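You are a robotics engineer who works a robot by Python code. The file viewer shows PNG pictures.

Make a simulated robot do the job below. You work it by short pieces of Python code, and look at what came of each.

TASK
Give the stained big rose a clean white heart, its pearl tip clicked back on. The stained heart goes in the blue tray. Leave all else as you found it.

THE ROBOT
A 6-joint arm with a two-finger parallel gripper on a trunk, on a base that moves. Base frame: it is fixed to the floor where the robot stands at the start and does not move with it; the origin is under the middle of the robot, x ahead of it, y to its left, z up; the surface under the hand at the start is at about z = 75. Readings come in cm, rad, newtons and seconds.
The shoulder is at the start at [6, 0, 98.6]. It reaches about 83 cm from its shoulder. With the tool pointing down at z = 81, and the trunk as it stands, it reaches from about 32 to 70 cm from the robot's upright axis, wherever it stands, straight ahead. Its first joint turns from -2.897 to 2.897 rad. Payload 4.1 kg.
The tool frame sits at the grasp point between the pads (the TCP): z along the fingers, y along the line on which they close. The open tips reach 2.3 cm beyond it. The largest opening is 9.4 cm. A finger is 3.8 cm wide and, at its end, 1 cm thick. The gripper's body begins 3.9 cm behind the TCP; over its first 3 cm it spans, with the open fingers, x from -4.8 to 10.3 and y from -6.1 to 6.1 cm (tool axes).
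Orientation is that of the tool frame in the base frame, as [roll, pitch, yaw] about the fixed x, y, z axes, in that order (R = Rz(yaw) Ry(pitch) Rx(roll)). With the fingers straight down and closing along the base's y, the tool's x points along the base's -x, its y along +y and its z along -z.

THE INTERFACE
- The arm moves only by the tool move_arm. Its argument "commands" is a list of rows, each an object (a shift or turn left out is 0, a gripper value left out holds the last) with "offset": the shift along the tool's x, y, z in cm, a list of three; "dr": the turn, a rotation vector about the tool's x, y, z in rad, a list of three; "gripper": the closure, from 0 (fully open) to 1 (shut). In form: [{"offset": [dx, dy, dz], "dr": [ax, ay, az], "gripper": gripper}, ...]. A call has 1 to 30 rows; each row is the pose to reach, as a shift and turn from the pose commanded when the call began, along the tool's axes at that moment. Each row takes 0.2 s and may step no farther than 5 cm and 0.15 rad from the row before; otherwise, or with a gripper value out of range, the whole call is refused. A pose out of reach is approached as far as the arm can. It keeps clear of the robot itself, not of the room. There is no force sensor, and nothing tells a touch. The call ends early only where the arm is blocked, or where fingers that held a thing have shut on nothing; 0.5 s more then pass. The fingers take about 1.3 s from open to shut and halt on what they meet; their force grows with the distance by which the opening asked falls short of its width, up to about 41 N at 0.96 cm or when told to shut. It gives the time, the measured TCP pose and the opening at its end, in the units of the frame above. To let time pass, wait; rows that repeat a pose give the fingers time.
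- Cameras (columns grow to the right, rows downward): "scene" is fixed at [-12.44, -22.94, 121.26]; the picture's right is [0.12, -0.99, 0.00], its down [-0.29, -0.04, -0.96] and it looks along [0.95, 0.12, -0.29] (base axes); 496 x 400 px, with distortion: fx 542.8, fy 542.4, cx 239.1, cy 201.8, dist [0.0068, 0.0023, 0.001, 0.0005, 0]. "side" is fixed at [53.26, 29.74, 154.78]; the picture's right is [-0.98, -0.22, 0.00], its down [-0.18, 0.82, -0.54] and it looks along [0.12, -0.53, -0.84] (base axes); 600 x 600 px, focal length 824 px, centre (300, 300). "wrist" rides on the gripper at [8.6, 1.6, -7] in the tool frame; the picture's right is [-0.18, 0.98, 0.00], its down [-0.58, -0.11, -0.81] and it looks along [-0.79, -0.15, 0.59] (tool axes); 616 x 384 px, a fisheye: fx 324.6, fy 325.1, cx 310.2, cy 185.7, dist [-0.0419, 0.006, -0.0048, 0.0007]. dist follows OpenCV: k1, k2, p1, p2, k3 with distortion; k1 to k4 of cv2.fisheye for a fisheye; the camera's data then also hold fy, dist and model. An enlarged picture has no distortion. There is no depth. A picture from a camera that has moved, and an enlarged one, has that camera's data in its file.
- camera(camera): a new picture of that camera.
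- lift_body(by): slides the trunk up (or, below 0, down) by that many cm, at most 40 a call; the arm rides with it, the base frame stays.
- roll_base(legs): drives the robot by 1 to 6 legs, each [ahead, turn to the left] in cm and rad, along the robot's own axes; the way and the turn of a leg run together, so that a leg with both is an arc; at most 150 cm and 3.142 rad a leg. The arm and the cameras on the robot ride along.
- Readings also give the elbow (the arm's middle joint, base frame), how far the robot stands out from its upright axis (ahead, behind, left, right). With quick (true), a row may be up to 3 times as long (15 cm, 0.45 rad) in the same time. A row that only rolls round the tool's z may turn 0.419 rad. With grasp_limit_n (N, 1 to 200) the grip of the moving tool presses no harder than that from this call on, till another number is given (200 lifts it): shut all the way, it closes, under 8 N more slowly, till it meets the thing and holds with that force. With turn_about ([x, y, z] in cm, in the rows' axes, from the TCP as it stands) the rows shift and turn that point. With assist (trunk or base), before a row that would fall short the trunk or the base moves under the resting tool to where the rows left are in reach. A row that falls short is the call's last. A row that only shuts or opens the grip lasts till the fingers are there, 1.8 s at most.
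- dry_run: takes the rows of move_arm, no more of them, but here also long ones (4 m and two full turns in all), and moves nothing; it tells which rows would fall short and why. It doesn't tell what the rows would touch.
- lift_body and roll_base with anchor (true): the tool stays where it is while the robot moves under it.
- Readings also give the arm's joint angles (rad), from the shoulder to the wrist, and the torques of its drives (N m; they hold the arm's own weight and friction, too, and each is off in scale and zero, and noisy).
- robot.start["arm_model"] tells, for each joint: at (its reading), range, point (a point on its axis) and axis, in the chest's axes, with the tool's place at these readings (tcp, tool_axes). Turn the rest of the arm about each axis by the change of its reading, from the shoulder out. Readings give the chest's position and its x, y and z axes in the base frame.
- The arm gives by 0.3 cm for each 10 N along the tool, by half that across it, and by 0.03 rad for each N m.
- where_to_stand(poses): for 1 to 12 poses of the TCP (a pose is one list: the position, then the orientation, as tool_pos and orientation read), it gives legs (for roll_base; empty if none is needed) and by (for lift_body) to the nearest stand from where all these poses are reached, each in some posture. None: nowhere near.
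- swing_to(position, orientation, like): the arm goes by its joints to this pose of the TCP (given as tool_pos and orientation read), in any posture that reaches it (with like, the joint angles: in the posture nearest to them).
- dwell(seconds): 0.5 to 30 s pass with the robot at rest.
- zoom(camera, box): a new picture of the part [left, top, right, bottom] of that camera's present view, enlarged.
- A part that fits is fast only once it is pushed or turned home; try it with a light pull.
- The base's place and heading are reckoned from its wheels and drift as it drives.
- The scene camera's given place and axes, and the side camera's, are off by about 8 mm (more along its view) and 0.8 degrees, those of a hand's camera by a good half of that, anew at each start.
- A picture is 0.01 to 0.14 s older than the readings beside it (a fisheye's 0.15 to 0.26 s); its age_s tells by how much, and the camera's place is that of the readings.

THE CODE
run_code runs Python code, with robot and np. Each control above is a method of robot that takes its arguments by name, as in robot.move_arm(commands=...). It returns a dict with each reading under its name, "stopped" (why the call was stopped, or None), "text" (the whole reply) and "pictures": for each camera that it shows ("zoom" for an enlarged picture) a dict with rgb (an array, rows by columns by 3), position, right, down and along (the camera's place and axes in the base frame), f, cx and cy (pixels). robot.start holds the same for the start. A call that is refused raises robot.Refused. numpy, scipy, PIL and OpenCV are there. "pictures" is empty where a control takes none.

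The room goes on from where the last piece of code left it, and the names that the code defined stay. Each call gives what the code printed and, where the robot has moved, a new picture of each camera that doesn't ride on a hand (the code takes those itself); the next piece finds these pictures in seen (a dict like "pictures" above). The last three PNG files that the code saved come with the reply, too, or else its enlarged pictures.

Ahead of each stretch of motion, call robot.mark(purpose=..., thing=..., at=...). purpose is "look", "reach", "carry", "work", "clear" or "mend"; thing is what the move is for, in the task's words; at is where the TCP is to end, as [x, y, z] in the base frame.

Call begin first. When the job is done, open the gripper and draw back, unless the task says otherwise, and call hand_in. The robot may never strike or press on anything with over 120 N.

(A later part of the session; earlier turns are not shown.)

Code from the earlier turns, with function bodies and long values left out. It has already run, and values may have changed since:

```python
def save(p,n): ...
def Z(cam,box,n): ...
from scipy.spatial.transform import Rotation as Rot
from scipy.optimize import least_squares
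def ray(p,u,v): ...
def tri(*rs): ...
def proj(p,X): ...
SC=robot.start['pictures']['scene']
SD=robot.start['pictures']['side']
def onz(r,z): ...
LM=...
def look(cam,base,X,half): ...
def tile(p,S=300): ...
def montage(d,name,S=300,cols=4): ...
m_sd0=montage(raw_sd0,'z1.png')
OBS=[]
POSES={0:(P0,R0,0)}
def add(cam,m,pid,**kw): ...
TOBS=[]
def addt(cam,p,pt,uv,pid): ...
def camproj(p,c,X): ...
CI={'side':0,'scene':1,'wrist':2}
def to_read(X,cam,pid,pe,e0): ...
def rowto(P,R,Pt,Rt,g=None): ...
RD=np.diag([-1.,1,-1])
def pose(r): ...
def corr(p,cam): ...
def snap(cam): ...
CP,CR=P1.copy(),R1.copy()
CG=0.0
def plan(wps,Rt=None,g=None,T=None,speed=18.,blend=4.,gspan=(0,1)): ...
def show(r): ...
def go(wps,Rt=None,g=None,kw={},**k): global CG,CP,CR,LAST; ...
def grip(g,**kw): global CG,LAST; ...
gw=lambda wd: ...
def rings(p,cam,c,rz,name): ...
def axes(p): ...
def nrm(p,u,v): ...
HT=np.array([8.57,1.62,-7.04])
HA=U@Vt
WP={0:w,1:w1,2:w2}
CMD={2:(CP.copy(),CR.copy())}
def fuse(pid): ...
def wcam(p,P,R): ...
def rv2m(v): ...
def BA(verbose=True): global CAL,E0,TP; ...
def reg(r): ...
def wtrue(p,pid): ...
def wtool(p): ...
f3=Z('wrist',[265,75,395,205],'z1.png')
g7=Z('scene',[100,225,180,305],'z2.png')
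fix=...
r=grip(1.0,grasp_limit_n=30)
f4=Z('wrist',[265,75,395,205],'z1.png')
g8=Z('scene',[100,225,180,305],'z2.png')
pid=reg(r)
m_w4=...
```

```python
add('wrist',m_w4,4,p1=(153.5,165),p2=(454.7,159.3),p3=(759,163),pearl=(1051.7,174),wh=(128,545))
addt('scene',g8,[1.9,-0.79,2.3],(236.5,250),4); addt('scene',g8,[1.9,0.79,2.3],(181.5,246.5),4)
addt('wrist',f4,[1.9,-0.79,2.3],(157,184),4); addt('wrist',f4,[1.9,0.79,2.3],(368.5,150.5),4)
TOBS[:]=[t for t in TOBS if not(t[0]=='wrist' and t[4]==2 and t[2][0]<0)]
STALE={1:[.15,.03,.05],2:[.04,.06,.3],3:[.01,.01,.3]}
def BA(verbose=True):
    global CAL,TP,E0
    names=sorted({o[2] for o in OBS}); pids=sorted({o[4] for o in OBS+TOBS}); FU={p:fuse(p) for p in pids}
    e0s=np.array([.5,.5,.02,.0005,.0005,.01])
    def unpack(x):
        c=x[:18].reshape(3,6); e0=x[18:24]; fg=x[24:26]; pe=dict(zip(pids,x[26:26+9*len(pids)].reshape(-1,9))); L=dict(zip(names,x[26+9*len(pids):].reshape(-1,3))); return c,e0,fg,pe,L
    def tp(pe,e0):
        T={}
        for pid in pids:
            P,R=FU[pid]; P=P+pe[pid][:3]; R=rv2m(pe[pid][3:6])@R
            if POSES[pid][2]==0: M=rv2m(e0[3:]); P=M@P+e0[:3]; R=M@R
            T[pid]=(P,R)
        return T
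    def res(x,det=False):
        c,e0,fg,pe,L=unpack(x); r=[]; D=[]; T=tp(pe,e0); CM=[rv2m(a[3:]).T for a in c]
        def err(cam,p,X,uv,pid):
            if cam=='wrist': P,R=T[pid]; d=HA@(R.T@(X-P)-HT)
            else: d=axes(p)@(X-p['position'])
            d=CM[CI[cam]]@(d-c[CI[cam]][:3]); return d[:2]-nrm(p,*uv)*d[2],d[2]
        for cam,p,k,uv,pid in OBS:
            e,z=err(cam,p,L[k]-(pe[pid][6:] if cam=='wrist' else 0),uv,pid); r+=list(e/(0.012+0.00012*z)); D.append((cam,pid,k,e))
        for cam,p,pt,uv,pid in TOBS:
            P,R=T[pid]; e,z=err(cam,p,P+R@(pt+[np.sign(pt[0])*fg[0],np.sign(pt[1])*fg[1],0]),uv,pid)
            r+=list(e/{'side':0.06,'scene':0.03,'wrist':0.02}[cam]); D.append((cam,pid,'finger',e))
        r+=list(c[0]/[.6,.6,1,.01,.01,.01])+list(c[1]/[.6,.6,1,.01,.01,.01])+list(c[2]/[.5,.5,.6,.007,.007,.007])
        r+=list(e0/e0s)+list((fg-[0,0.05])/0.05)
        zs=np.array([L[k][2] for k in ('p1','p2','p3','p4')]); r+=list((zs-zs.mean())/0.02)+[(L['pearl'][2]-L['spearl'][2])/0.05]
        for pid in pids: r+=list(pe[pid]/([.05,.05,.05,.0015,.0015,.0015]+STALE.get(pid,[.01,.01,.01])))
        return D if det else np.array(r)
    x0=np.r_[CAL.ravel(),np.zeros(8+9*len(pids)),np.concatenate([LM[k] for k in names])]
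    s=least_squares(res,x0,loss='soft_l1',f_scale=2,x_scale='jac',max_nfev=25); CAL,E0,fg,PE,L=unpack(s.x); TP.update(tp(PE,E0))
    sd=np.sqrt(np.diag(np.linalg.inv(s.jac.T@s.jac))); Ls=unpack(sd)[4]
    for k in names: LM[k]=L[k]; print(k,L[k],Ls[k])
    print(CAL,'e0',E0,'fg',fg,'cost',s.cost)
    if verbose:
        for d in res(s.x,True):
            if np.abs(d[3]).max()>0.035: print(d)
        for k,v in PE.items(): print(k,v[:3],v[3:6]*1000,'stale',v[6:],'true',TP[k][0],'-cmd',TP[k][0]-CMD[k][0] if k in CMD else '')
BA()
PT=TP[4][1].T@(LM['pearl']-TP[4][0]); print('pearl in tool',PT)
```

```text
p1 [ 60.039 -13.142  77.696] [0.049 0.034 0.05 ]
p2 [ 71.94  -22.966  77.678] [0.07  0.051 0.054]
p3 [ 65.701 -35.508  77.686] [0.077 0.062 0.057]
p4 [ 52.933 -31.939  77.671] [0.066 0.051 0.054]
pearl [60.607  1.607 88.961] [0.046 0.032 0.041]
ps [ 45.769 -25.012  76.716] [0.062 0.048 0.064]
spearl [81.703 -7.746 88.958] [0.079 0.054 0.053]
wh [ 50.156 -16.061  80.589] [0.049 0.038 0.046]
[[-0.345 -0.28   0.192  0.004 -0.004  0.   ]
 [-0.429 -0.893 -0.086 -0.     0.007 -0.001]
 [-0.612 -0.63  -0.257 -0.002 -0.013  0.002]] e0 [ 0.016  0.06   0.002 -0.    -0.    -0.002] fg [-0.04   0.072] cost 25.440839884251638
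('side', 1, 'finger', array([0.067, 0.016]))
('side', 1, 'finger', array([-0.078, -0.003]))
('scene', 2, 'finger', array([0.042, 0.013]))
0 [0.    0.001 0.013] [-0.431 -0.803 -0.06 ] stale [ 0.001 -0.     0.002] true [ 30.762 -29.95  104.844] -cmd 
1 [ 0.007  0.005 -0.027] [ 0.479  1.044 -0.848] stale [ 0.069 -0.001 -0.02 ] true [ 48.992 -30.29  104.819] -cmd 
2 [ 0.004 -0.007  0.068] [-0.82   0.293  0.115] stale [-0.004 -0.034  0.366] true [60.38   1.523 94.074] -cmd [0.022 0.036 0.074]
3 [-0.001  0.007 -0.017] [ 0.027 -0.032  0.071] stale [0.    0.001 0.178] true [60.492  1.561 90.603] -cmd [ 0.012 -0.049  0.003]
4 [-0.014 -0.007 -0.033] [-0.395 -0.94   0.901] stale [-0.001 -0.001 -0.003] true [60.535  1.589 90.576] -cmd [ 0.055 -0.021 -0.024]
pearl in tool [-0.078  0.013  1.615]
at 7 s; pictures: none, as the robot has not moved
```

```python
from scipy.special import betainc
def plan(wps,Rt=None,g=None,T=None,speed=15.,blend=4.,gspan=(0,1),ab=(2.0,3.2)):
    pts=[CP]+[np.array(p,float) for p in wps]; path=[pts[0]]
    for i in range(1,len(pts)-1):
        a,b,c=pts[i-1],pts[i],pts[i+1]; la=np.linalg.norm(a-b); lc=np.linalg.norm(c-b)
        A=b+(a-b)/la*min(blend,la/2); C=b+(c-b)/lc*min(blend,lc/2)
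        path+=[(1-t)**2*A+2*t*(1-t)*b+t*t*C for t in np.linspace(0,1,12)]
    path=np.array(path+[pts[-1]]); s=np.r_[0,np.cumsum(np.linalg.norm(np.diff(path,axis=0),axis=1))]
    n=int(np.ceil((T or max(0.6,0.6+s[-1]/speed))/0.2-1e-6)); n=min(n,30)
    Rt=CR if Rt is None else Rt; rv=Rot.from_matrix(CR.T@Rt).as_rotvec(); rows=[]
    for i in range(1,n+1):
        u=betainc(*ab,i/n); X=np.array([np.interp(u*s[-1],s,path[:,j]) for j in range(3)])
        gg=None if g is None else CG+(g-CG)*np.clip((i/n-gspan[0])/(gspan[1]-gspan[0]),0,1)
        rows.append(rowto(CP,CR,X,CR@Rot.from_rotvec(rv*u).as_matrix(),gg))
    return rows,pts[-1],Rt
PEARL_CMD=CP.copy()
robot.mark(purpose='work',thing='pearl tip (pull it off the stem)',at=[60.52,1.6,93.6])
r=go([[60.52,1.6,93.6]],T=1.4,ab=(2.6,3.2))
pid=reg(r)
f5=Z('wrist',[265,75,395,205],'z1.png')
g9=Z('scene',[105,225,170,290],'z2.png')
```

```text
t 8.9 pos [60.48, 1.62, 93.5] ori [3.14, -0.004, 3.139] w 1.58 stop None cmd [60.52  1.6  93.6 ] tq [-0.41, -8.43, -0.31, -6.1, -0.05, 0.09, -0.01] chest [18.31, -0.1, 98.76]
pid 5 fused [60.509  1.629 93.558] rot [ 0.002  0.004 -0.003]
at 9 s; pictures: scene, side, z1.png, z2.png
```

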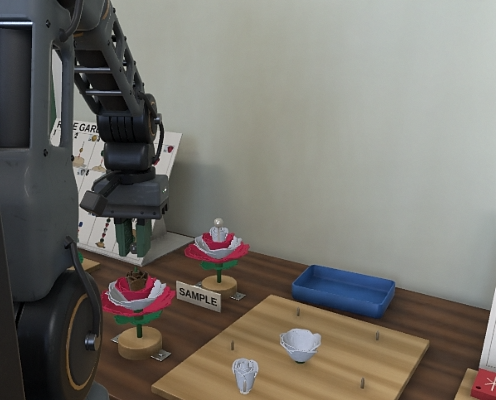

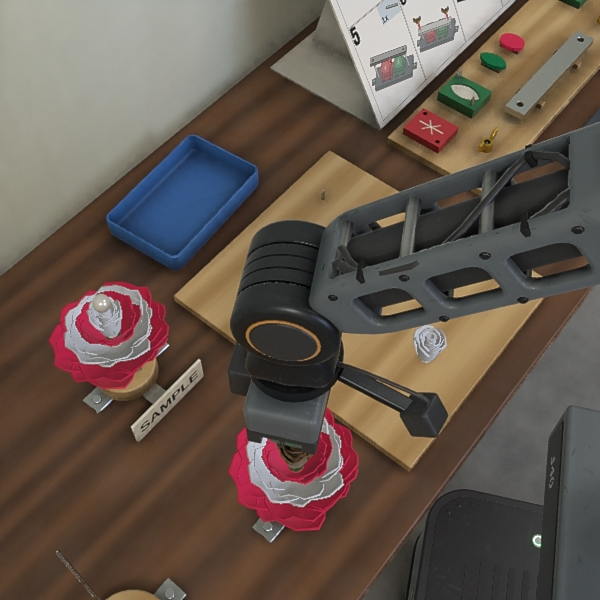

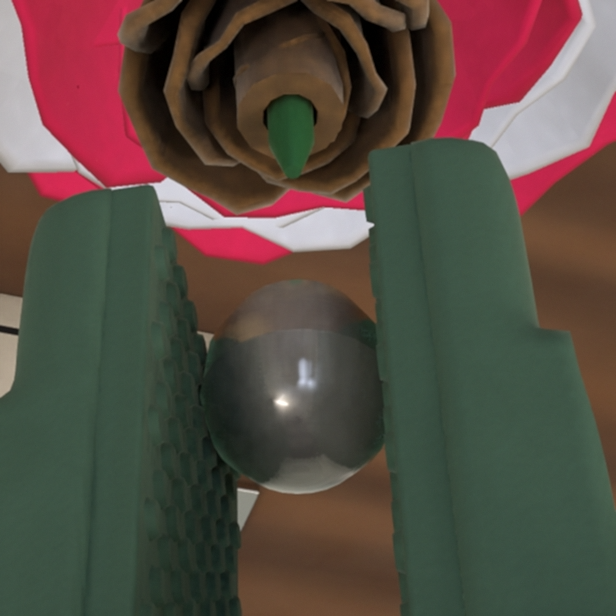

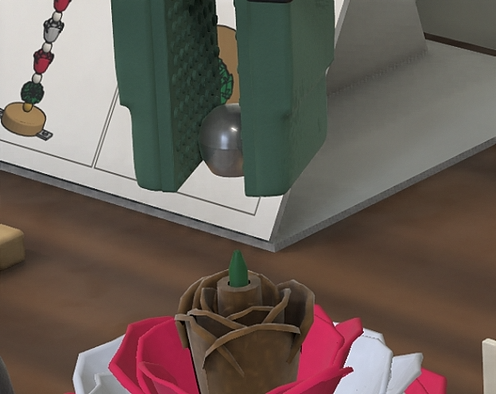

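```python
def on_axis(r,c):
    o,d=r; t=((np.array(c[:2])-o[:2])@d[:2])/(d[:2]@d[:2]); return o+t*d
c=LM['pearl']
print('tip',on_axis(ray(wtrue(f5,5),292,173),c),on_axis(ray(corr(g9,'scene'),238,251),c))
print('hub',on_axis(ray(wtrue(f5,5),290,120),c),on_axis(ray(corr(g9,'scene'),239,283),c))
LM['tip']=c+[0,0,0.1]; LM['hub']=c-[0,0,0.9]
m5=montage({'tip':look('wrist',wtrue(WP[5],5),LM['tip'],24),'stip':look('scene',corr(SC,'scene'),LM['tip'],14),**{k:look('wrist',wtrue(WP[5],5),LM[k],16) for k in ('p1','p2','p3','p4')}},'z1.png')
tgt=LM['ps'][:2]-[0.075,0.015]
robot.mark(purpose='carry',thing='pearl tip (park it on the short free peg)',at=[float(tgt[0]),float(tgt[1]),78.55])
r=go([[tgt[0]+0.5,tgt[1]+1,91],[tgt[0],tgt[1],80.4]],blend=8,T=3.0)
pid=reg(r)
f6=Z('wrist',[265,75,395,205],'z2.png')
print(proj(wtrue(f6,pid),LM['ps']))
m6=montage({'tip':look('side',corr(SD,'side'),LM['tip'],20),**{k:look('wrist',wtrue(WP[pid],pid),LM[k],20) for k in ('ps','p1','p2','p3','p4','wh')}},'z3.png')
```

```text
tip [60.612  1.647 89.017] [60.612  1.592 88.879]
hub [60.612  1.65  88.194] [60.605  1.612 88.017]
t 12.1 pos [45.77, -25.1, 80.41] ori [-3.139, -0.003, 3.14] w 1.58 stop None cmd [ 45.694 -25.027  80.4  ] tq [-0.49, -9.88, -0.26, -3.59, -0.1, -0.01, 0.01] chest [18.32, -0.1, 98.76]
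pid 6 fused [ 45.745 -25.053  80.414] rot [-0.002  0.003 -0.002]
[297.317 224.006]
at 12 s; pictures: scene, side, z1.png, z2.png, z3.png
```

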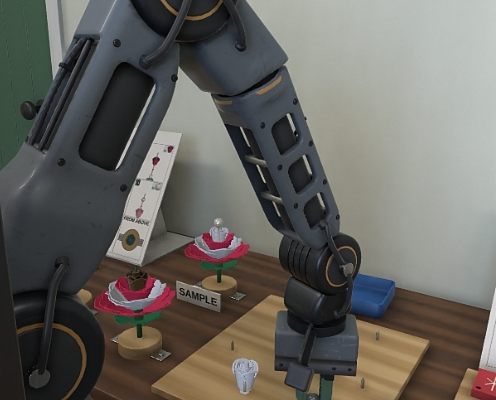

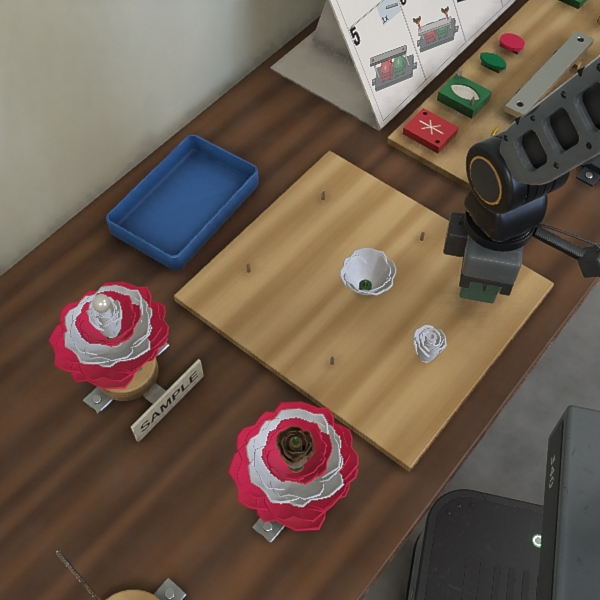

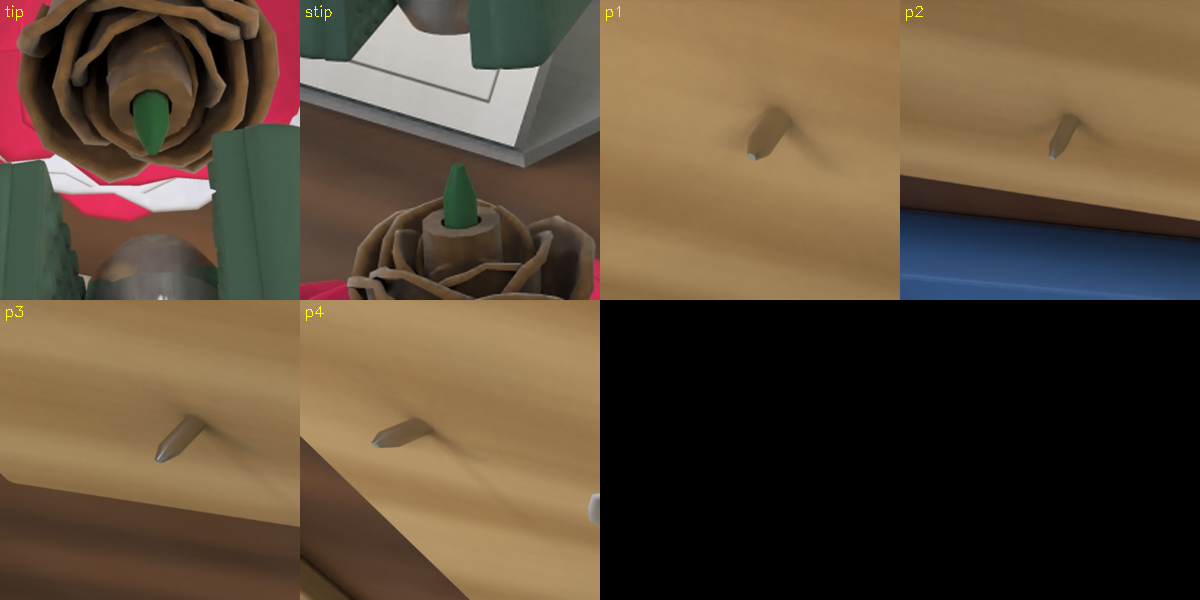

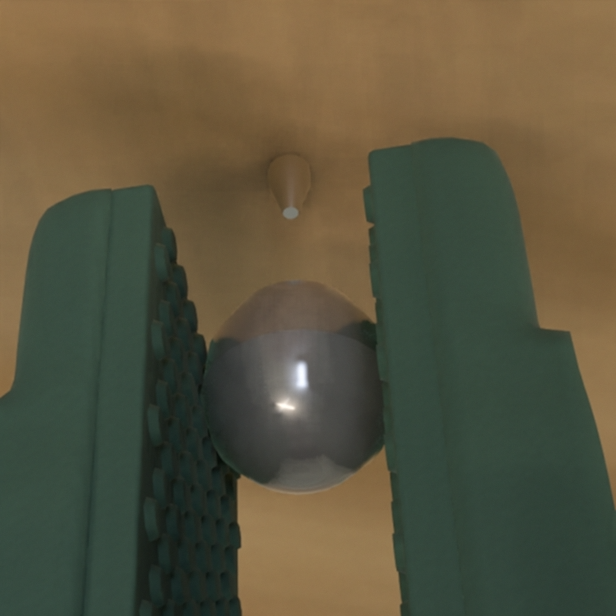

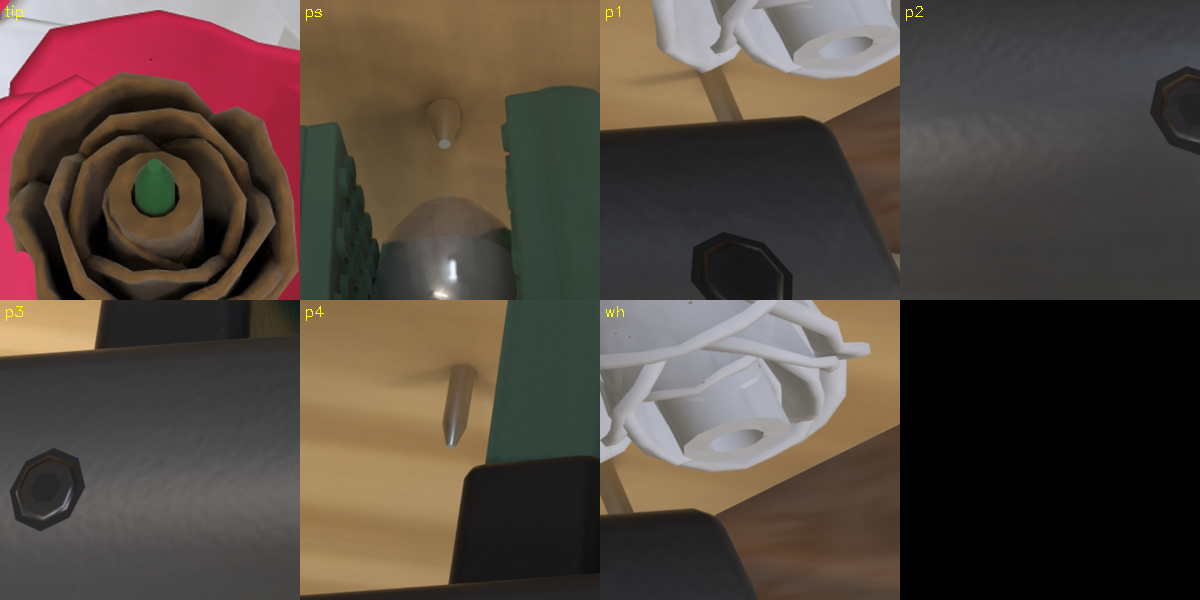

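```python
add('wrist',m5,5,tip=(152.5,149.5),p1=(751.5,156.7),p2=(1052.5,156.7),p3=(158.7,460.5),p4=(375.3,444))
add('wrist',m5['tip'],5,hub=(151,109.5))
add('scene',m5['stip'],5,tip=(458.5,166),hub=(461.5,221.5))
add('side',m6['tip'],6,tip=(155.3,164.3),hub=(155.5,195))
add('wrist',f6,6,ps=(290.7,212.7)); add('wrist',m6,6,p4=(451.5,446.3),wh=(737,440))
LM['psb']=LM['ps']-[0,0,0.6]
add('wrist',f6,6,psb=(289,171)); add('side',m_sd0['ps'],0,psb=(148,469.5))
STALE[5]=[.01,.01,.05]; STALE[6]=[.02,.02,.05]
BA()
def sphere_in_tool(p,uv,y=None,z=None):
    o,d=ray(wtool(p),*uv); return o+d*(z-o[2])/d[2]
PT=TP[4][1].T@(LM['pearl']-TP[4][0]); print('pearl in tool',PT)
print('pearl now',TP[6][0]+TP[6][1]@PT,'peg',LM['ps'])
```

```text
hub [60.627  1.631 88.028] [0.046 0.03  0.042]
p1 [ 60.037 -13.141  77.689] [0.042 0.029 0.043]
p2 [ 71.956 -22.971  77.671] [0.059 0.043 0.048]
p3 [ 65.711 -35.527  77.677] [0.063 0.051 0.051]
p4 [ 52.923 -31.954  77.662] [0.053 0.042 0.047]
pearl [60.605  1.622 88.97 ] [0.042 0.028 0.038]
ps [ 45.748 -25.035  76.672] [0.051 0.037 0.055]
psb [ 45.735 -25.042  76.073] [0.052 0.039 0.058]
spearl [81.729 -7.737 88.977] [0.071 0.048 0.049]
tip [60.608  1.625 88.868] [0.046 0.03  0.041]
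wh [ 50.15  -16.073  80.577] [0.04 0.03 0.04]
[[-0.366 -0.344  0.097  0.004 -0.004  0.   ]
 [-0.389 -0.858 -0.188  0.     0.006 -0.001]
 [-0.624 -0.637 -0.256 -0.003 -0.012  0.002]] e0 [-0.03   0.033  0.002 -0.    -0.    -0.002] fg [-0.039  0.073] cost 34.46315149253234
('side', 1, 'finger', array([0.067, 0.021]))
('side', 1, 'finger', array([-0.081,  0.003]))
('scene', 2, 'finger', array([0.045, 0.015]))
0 [-0.     0.     0.013] [-0.565 -0.856 -0.047] stale [ 0.001 -0.001  0.001] true [ 30.705 -29.986 104.845] -cmd 
1 [-0.003 -0.025 -0.022] [ 0.428  1.043 -1.247] stale [ 0.049 -0.    -0.016] true [ 48.982 -30.321 104.824] -cmd 
2 [-0.011  0.002  0.082] [-0.846  0.63  -0.1  ] stale [-0.015 -0.027  0.392] true [60.365  1.532 94.088] -cmd [0.006 0.045 0.088]
3 [-0.002  0.022 -0.011] [ 0.061 -0.02   0.056] stale [0.    0.001 0.181] true [60.491  1.576 90.609] -cmd [ 0.011 -0.034  0.009]
4 [-0.025  0.007 -0.02 ] [-0.873 -0.526  0.522] stale [-0.001 -0.    -0.002] true [60.525  1.603 90.59 ] -cmd [ 0.045 -0.007 -0.01 ]
5 [ 0.027 -0.032 -0.087] [ 0.711 -0.863  1.121] stale [ 0.001 -0.001 -0.087] true [60.536  1.598 93.471] -cmd [ 0.016 -0.002 -0.129]
6 [0.01  0.023 0.038] [ 0.049  0.132 -0.116] stale [0.002 0.004 0.038] true [ 45.755 -25.03   80.451] -cmd [ 0.062 -0.003  0.051]
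pearl in tool [-0.087  0.014  1.619]
pearl now [ 45.838 -25.019  78.832] peg [ 45.748 -25.035  76.672]
at 12 s; pictures: none, as the robot has not moved
```

```python
def rim_ext(q,c,h,rr,zs,fn):
    return fn([proj(q,np.array(c)+[rr*np.cos(a),rr*np.sin(a),zs*h])[1] for a in np.linspace(0,2*np.pi,72)])
qs=corr(m5['stip'],'scene'); qw=wtool(f6); c5=TP[5][0]+TP[5][1]@PT
s=least_squares(lambda x:[rim_ext(qs,c5,x[0],x[1],-1,max)-35,rim_ext(qw,PT,x[0],x[1],1,min)-281],[0.8,0.5],diff_step=1e-3); print('h,r',s.x)
r=go([[CP[0]-0.08,CP[1]-0.01,79.6],[CP[0]-0.08,CP[1]-0.01,78.48]],T=1.4,blend=0.4)
pid=reg(r)
f7=Z('wrist',[265,75,395,205],'z1.png')
g10=Z('side',[445,260,515,330],'z2.png')
```

```text
h,r [0.745 0.612]
t 13.7 pos [45.53, -24.86, 78.58] ori [-3.137, -0.003, 3.14] w 1.58 stop None cmd [ 45.614 -25.037  78.48 ] tq [-1.07, -8.39, -0.32, -3.41, -0.04, 0.05, -0.04] chest [18.31, -0.1, 98.77]
pid 7 fused [ 45.551 -24.934  78.566] rot [-0.004  0.002 -0.002]
at 14 s; pictures: scene, side, z1.png, z2.png
```

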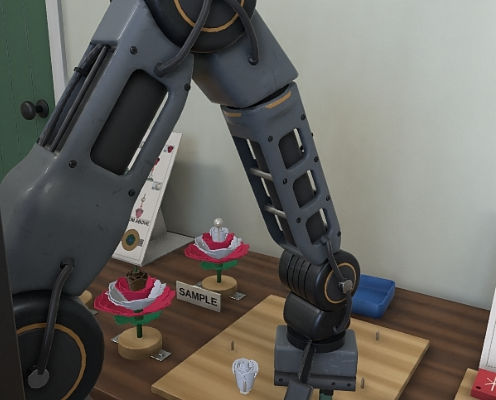

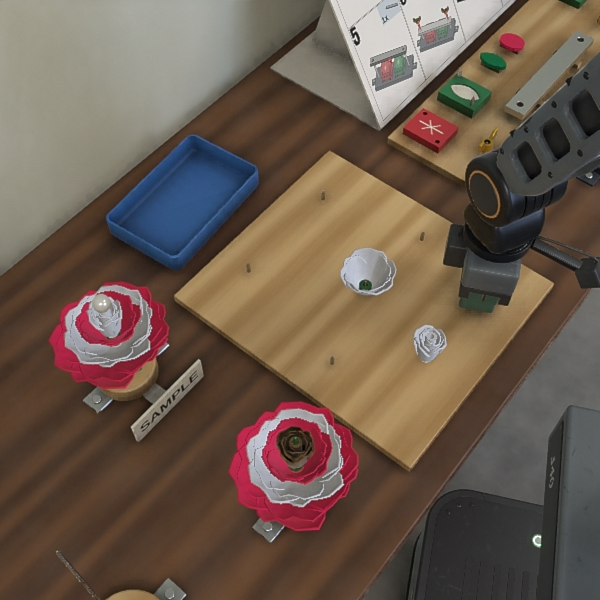

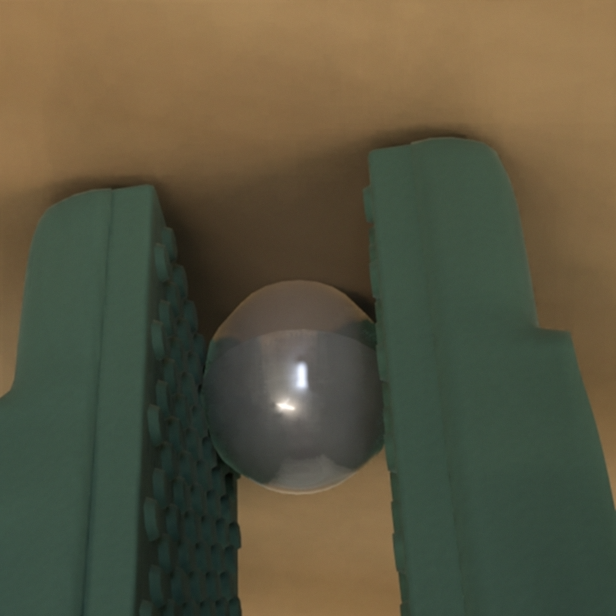

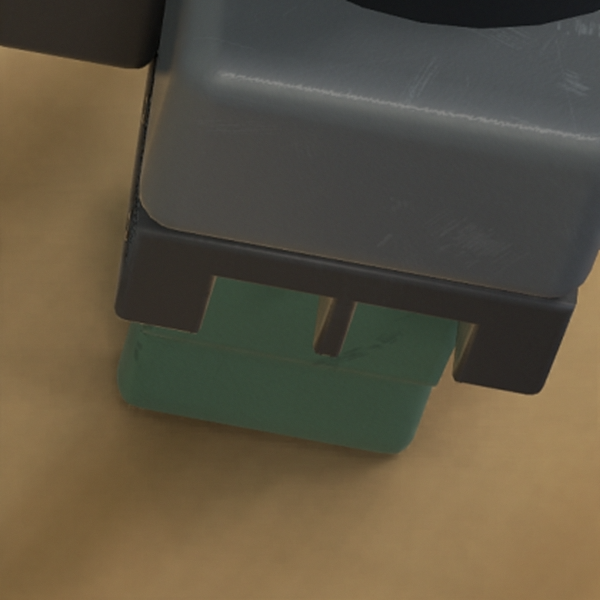

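```python
m7=montage({k:look('wrist',wtrue(WP[pid],pid),LM[k],20) for k in ('p4','wh')},'z2.png')
PARK_CMD=CP.copy()
robot.mark(purpose='clear',thing='pearl tip',at=[float(CP[0]),float(CP[1]),84.0])
r=grip(gw(3.2))
pid=reg(r)
f8=Z('wrist',[265,75,395,205],'z1.png')
m8=montage({k:look('wrist',wtrue(WP[pid],pid),LM[k],20) for k in ('p4','wh')},'z3.png')
```

```text
t 14.5 pos [45.48, -25.19, 78.48] ori [-3.137, -0.003, 3.14] w 3.15 stop None cmd [ 45.614 -25.037  78.48 ] tq [-0.47, -9.23, -0.27, -3.15, -0.03, 0.15, -0.02] chest [18.32, -0.1, 98.76]
pid 8 fused [ 45.519 -25.147  78.461] rot [-0.004  0.001 -0.002]
at 15 s; pictures: scene, side, z2.png, z1.png, z3.png
```

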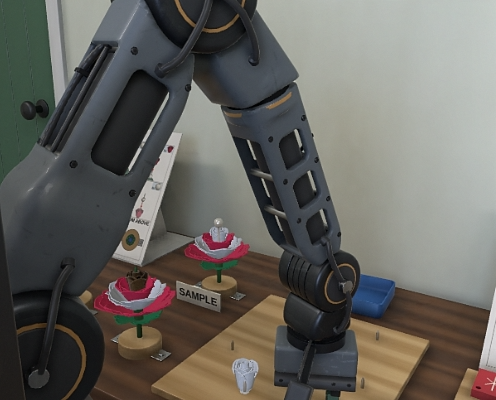

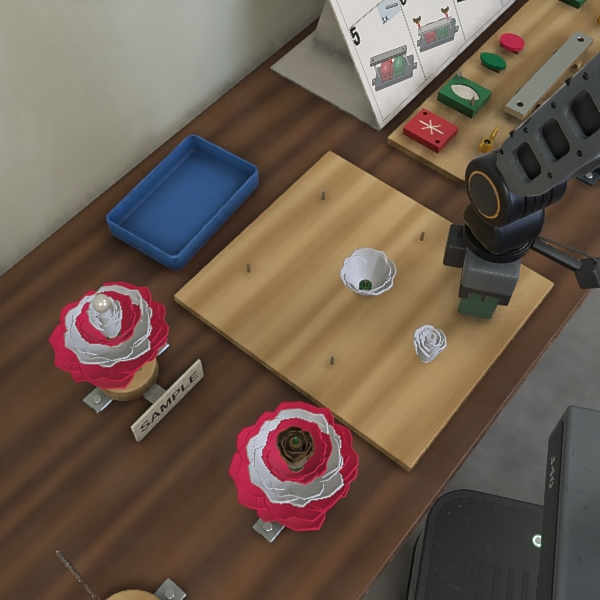

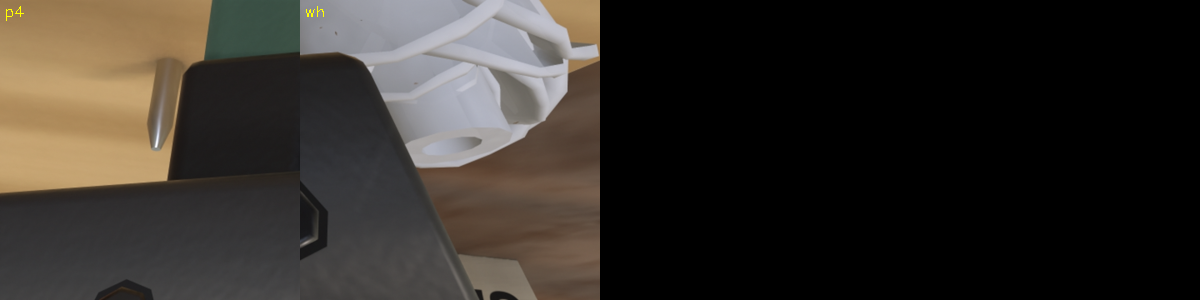

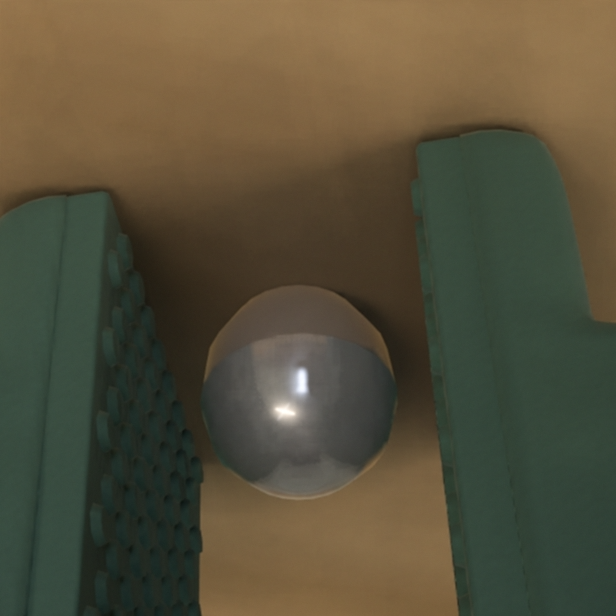

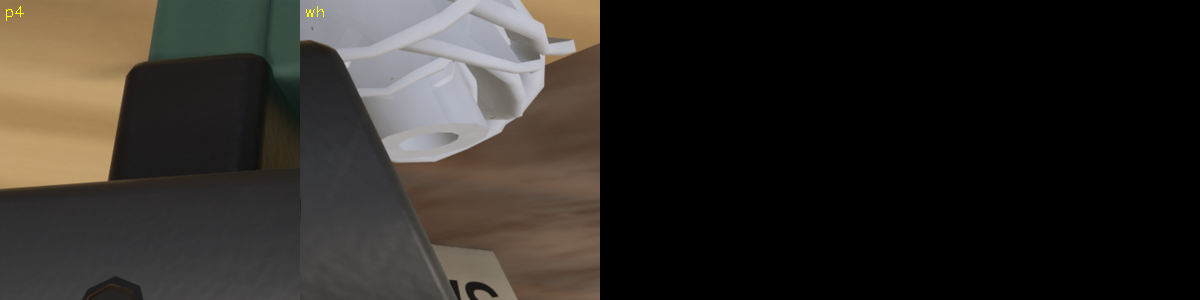

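```python
def fuse(pid):
    P,R,ep=POSES[pid]; p=WP[pid]; Rc=Rot.from_matrix(axes(p).T@HA); Rm=Rot.from_matrix([R,Rc.as_matrix()]).mean().as_matrix()
    Ps=[P,p['position']-Rm@HT]; ws=[1/.09**2,1/.09**2]
    if pid in CMD: Ps.append(CMD[pid][0]); ws.append(1/.05**2)
    return np.average(Ps,axis=0,weights=ws),Rm
add('wrist',m7,7,p4=(156,149),wh=(452,146))
robot.mark(purpose='reach',thing='stained heart',at=[60.6,1.64,88.68])
r=go([[CP[0],CP[1],90.5],[60.6,1.64,96.5],[60.6,1.64,88.68]],g=gw(5.0),gspan=(0.1,0.5),blend=5.5,T=3.6)
pid=reg(r)
f9=Z('wrist',[235,60,425,250],'z1.png')
g11=Z('scene',[100,240,180,310],'z2.png')
```

```text
t 18.2 pos [60.37, 1.68, 88.78] ori [-3.139, -0.003, -3.141] w 5.09 stop None cmd [60.6   1.64 88.68] tq [-0.01, -9.19, -0.3, -4.79, -0.08, -0.02, 0.0] chest [18.32, -0.1, 98.77]
pid 9 fused [60.543  1.679 88.705] rot [-0.002  0.003  0.001]
at 18 s; pictures: scene, side, z1.png, z2.png
```

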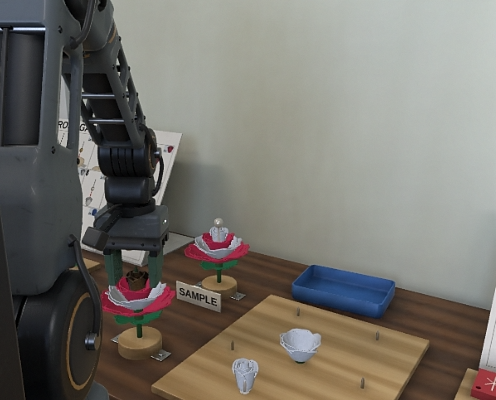

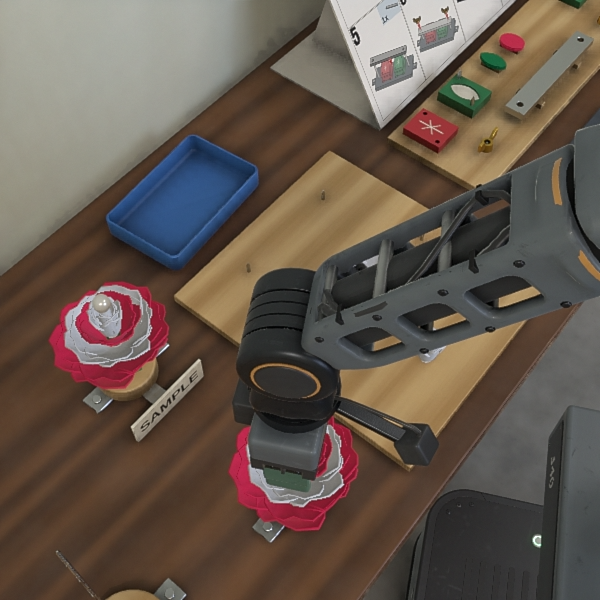

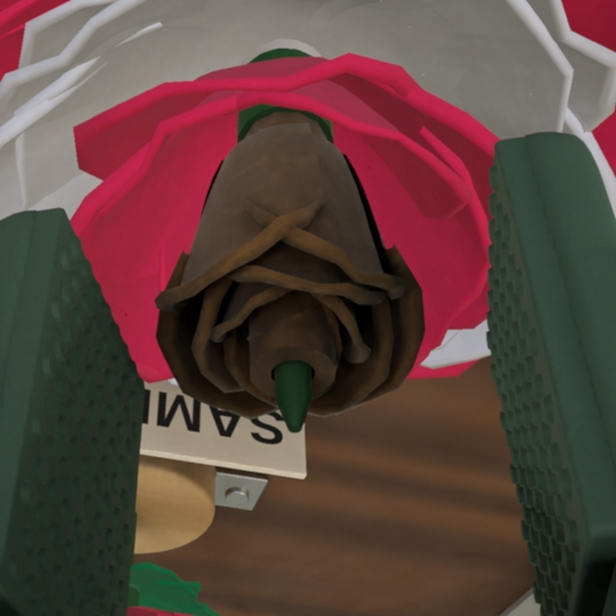

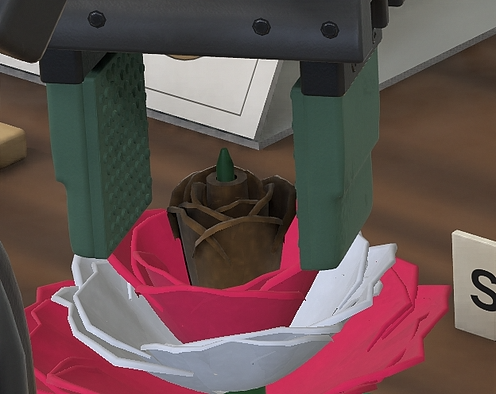

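```python
add('wrist',f9,9,tip=(295.3,428))
addt('scene',g11,[1.9,-2.53,2.3],(301,271),9); addt('scene',g11,[1.9,2.53,2.3],(108,259),9)
STALE[9]=[.01,.01,.05]
print(proj(wtrue(f9,9),LM['tip']), sphere_in_tool(f9,(295.3,428),z=TP[9][0][2]-LM['tip'][2]))
r=grip(1.0,grasp_limit_n=14)
pid=reg(r)
f10=Z('wrist',[235,60,425,250],'z1.png')
g12=Z('scene',[100,240,180,310],'z2.png')
```

```text
[297.447 435.974] [ 0.104 -0.055 -0.163]
t 20.3 pos [60.46, 1.62, 88.75] ori [-3.139, -0.001, -3.141] w 3.12 stop None cmd [60.6   1.64 88.68] tq [0.12, -8.28, -0.34, -4.42, 0.03, -0.07, -0.08] chest [18.31, -0.1, 98.76]
pid 10 fused [60.535  1.637 88.707] rot [-0.002  0.     0.001]
at 20 s; pictures: scene, side, z1.png, z2.png
```

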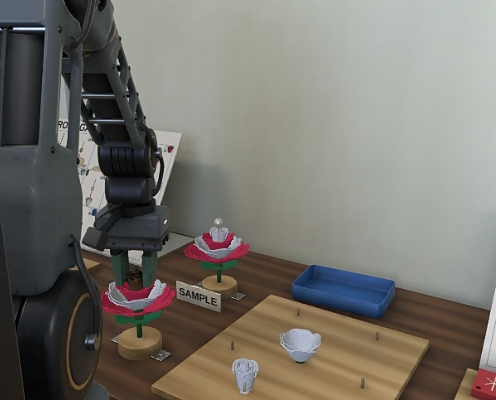

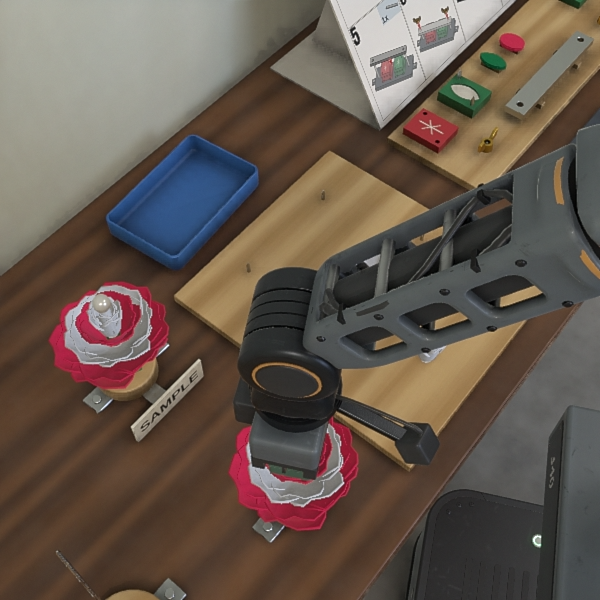

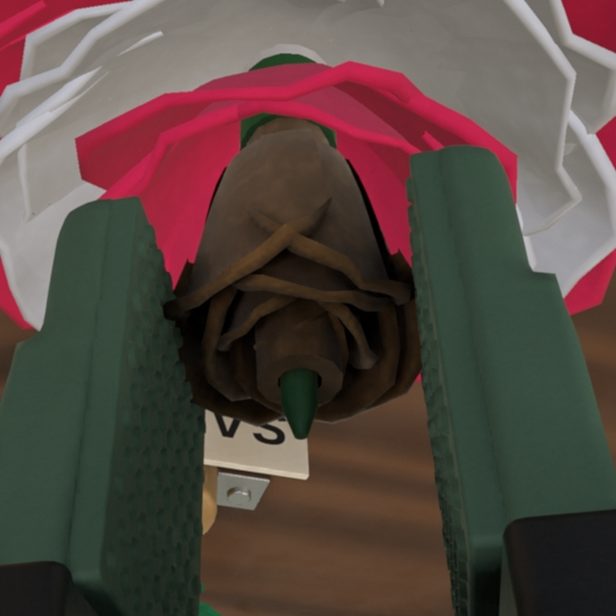

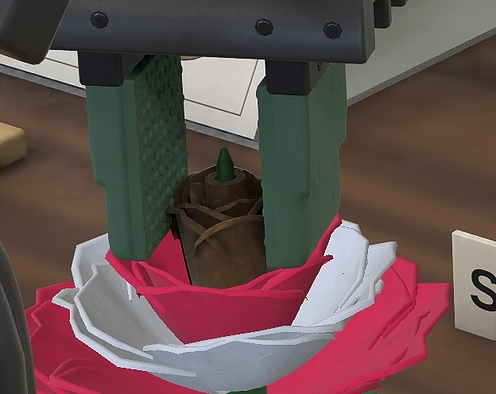

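```python
add('wrist',f10,10,tip=(301,434.5))
robot.mark(purpose='work',thing='stained heart (slide it off the stem)',at=[60.6,1.59,95.7])
r=go([[60.6,1.59,89.3],[60.6,1.59,95.7]],T=2.0,blend=0.3)
pid=reg(r)
f11=Z('wrist',[265,10,395,140],'z1.png')
f11b=Z('wrist',[235,60,425,250],'z3.png')
g13=Z('scene',[100,215,180,295],'z2.png')
sdc=corr(SD,'side'); scc=corr(SC,'scene')
for a,b in zip([(107,217),(193,134),(258,170),(176,263)],[(312,264),(395,282),(382,304),(292,283)]): print(tri(ray(sdc,*a),ray(scc,*b)))
```

```text
t 22.6 pos [60.66, 1.64, 95.55] ori [-3.139, -0.001, -3.141] w 3.12 stop None cmd [60.6   1.59 95.7 ] tq [-0.01, -7.68, -0.36, -6.32, -0.03, 0.12, -0.07] chest [18.32, -0.1, 98.76]
pid 11 fused [60.613  1.62  95.668] rot [-0.002  0.     0.   ]
(array([ 89.915, -25.498,  78.098]), [np.float64(0.05788385107596174), np.float64(0.0578838510759521)])
(array([ 83.942, -40.948,  77.841]), [np.float64(0.05776291691920534), np.float64(0.05776291691921145)])
(array([ 74.389, -37.145,  77.795]), [np.float64(0.17057715937310164), np.float64(0.17057715937309473)])
(array([ 80.12 , -21.389,  78.002]), [np.float64(0.358614783088392), np.float64(0.3586147830883612)])
at 23 s; pictures: scene, side, z1.png, z3.png, z2.png
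```

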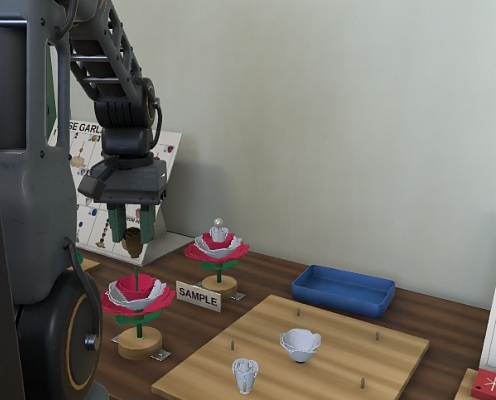

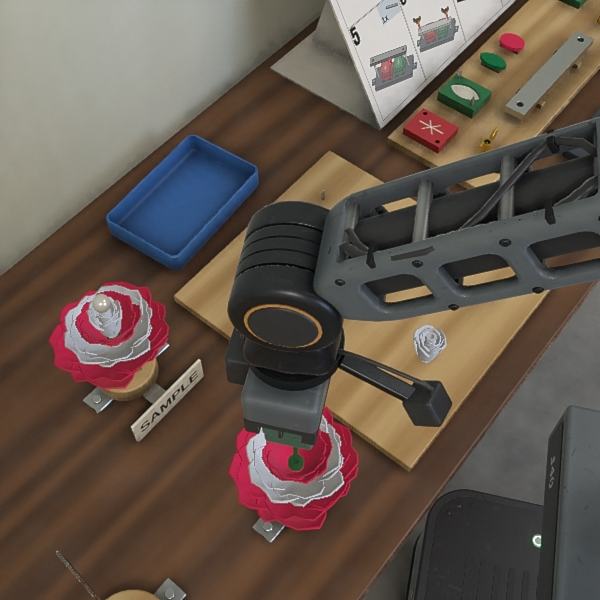

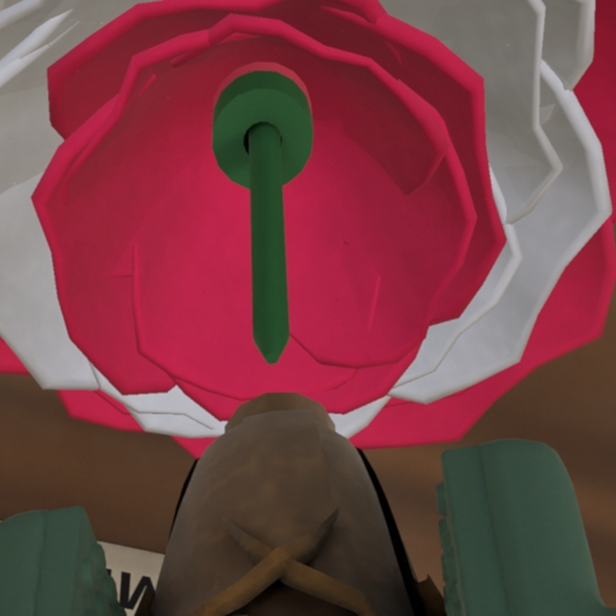

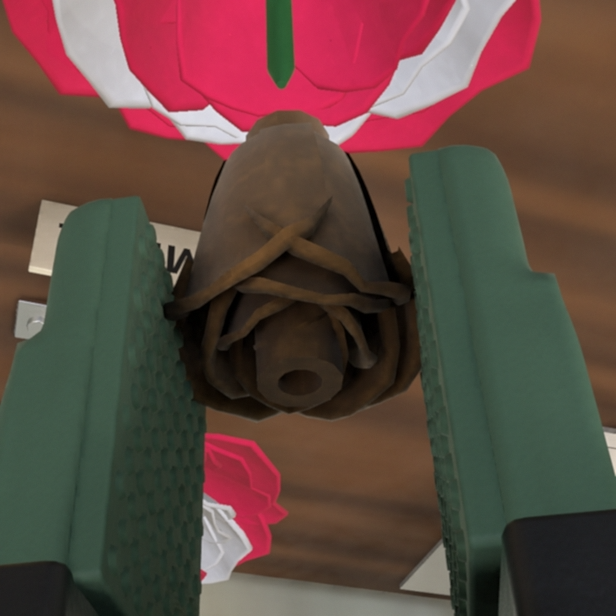

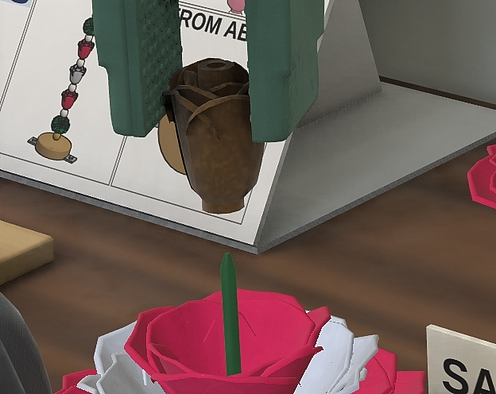

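```python
add('wrist',f11,11,tip=(272.5,358))
STALE[11]=[.01,.01,.1]
LM['seat']=LM['tip']-[0,0,5.35]
print('seat',on_axis(ray(wtrue(f11,11),264,141),LM['tip']))
n_=np.array([.907,-.421,0])
for uv in [(0,275),(150,155),(300,33)]: X=onz(ray(sdc,*uv),74.9); print('wall',X,X@n_)
wps=[[66,-6.5,96.0],[81.0,-28.8,89],[81.0,-28.8,80.9]]
rows,_,_=plan(wps,blend=6,T=3.4)
print(robot.dry_run(commands=rows)['text'])
t1=Z('scene',[280,250,405,330],'z1.png')
t2=Z('side',[90,115,275,285],'z2.png')
t3=Z('scene',[135,365,180,400],'z3.png')
```

```text
seat [60.591  1.499 83.717]
wall [100.804 -16.819  74.9  ] 98.51011234255827
wall [ 89.528 -38.882  74.9  ] 97.57179836932642
wall [ 75.679 -66.604  74.9  ] 96.68070458866681
every row is in reach
at 23 s; pictures: scene, side, z1.png, z2.png, z3.png
```

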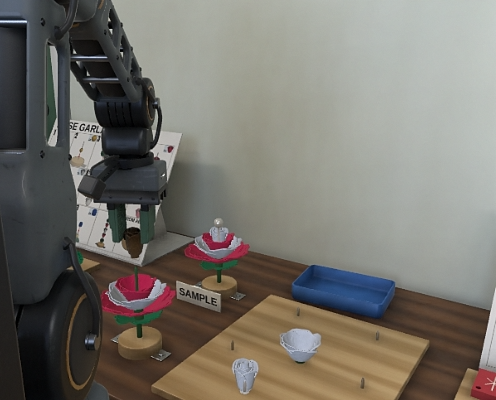

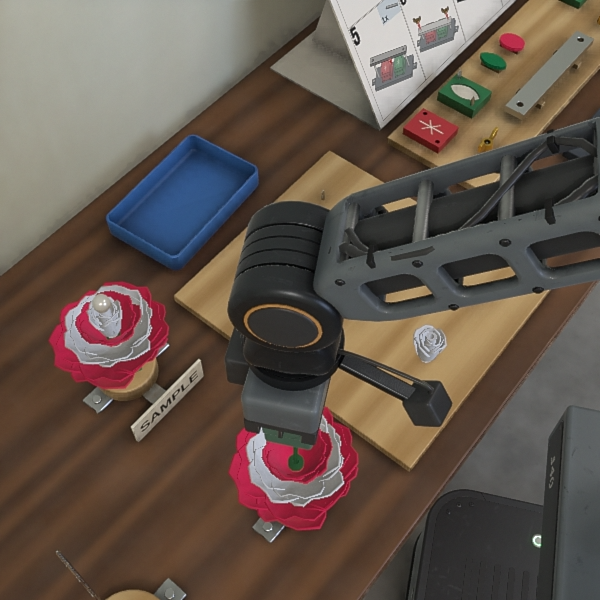

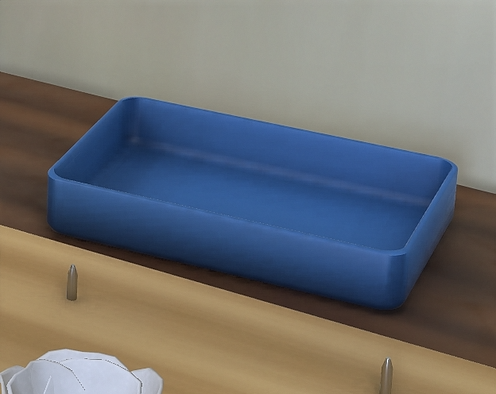

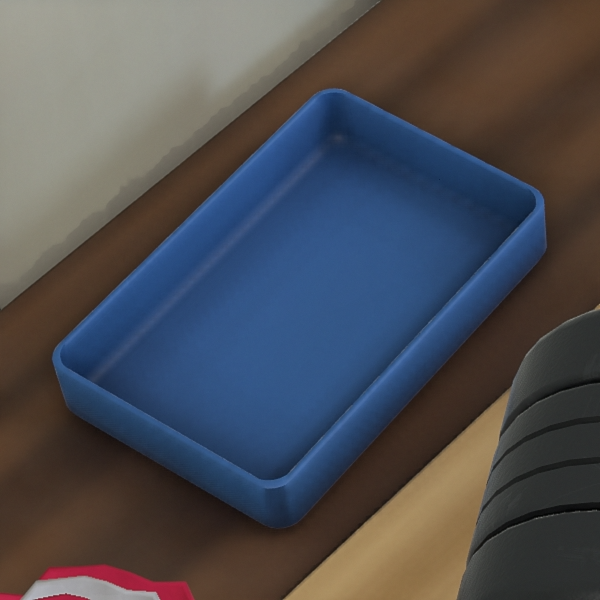

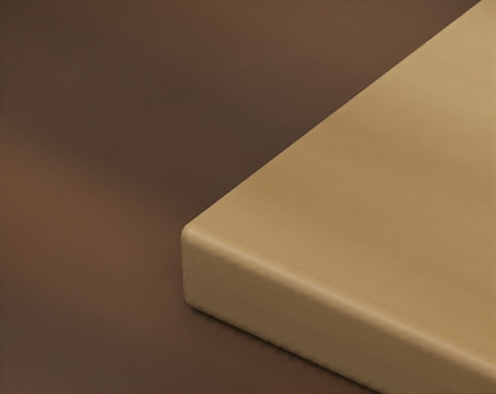

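```python
wps=[[66,-6.5,96.0],[81.1,-28.9,89],[81.1,-28.9,80.45]]
robot.mark(purpose='carry',thing='stained heart (into the blue tray)',at=wps[-1])
r=go(wps,blend=6,T=3.6)
pid=reg(r)
f12=Z('wrist',[235,30,425,220],'z1.png')
t1=Z('scene',[280,240,405,330],'z2.png')
t2=Z('side',[90,115,275,285],'z3.png')
```

```text
t 26.3 pos [81.04, -28.85, 80.46] ori [-3.139, -0.001, -3.141] w 3.12 stop None cmd [ 81.1  -28.9   80.45] tq [-0.18, -20.6, -0.31, -6.68, -0.07, 0.09, -0.03] chest [18.32, -0.1, 98.77]
pid 12 fused [ 81.069 -28.875  80.45 ] rot [-0.002  0.     0.001]
at 26 s; pictures: scene, side, z1.png, z2.png, z3.png
```

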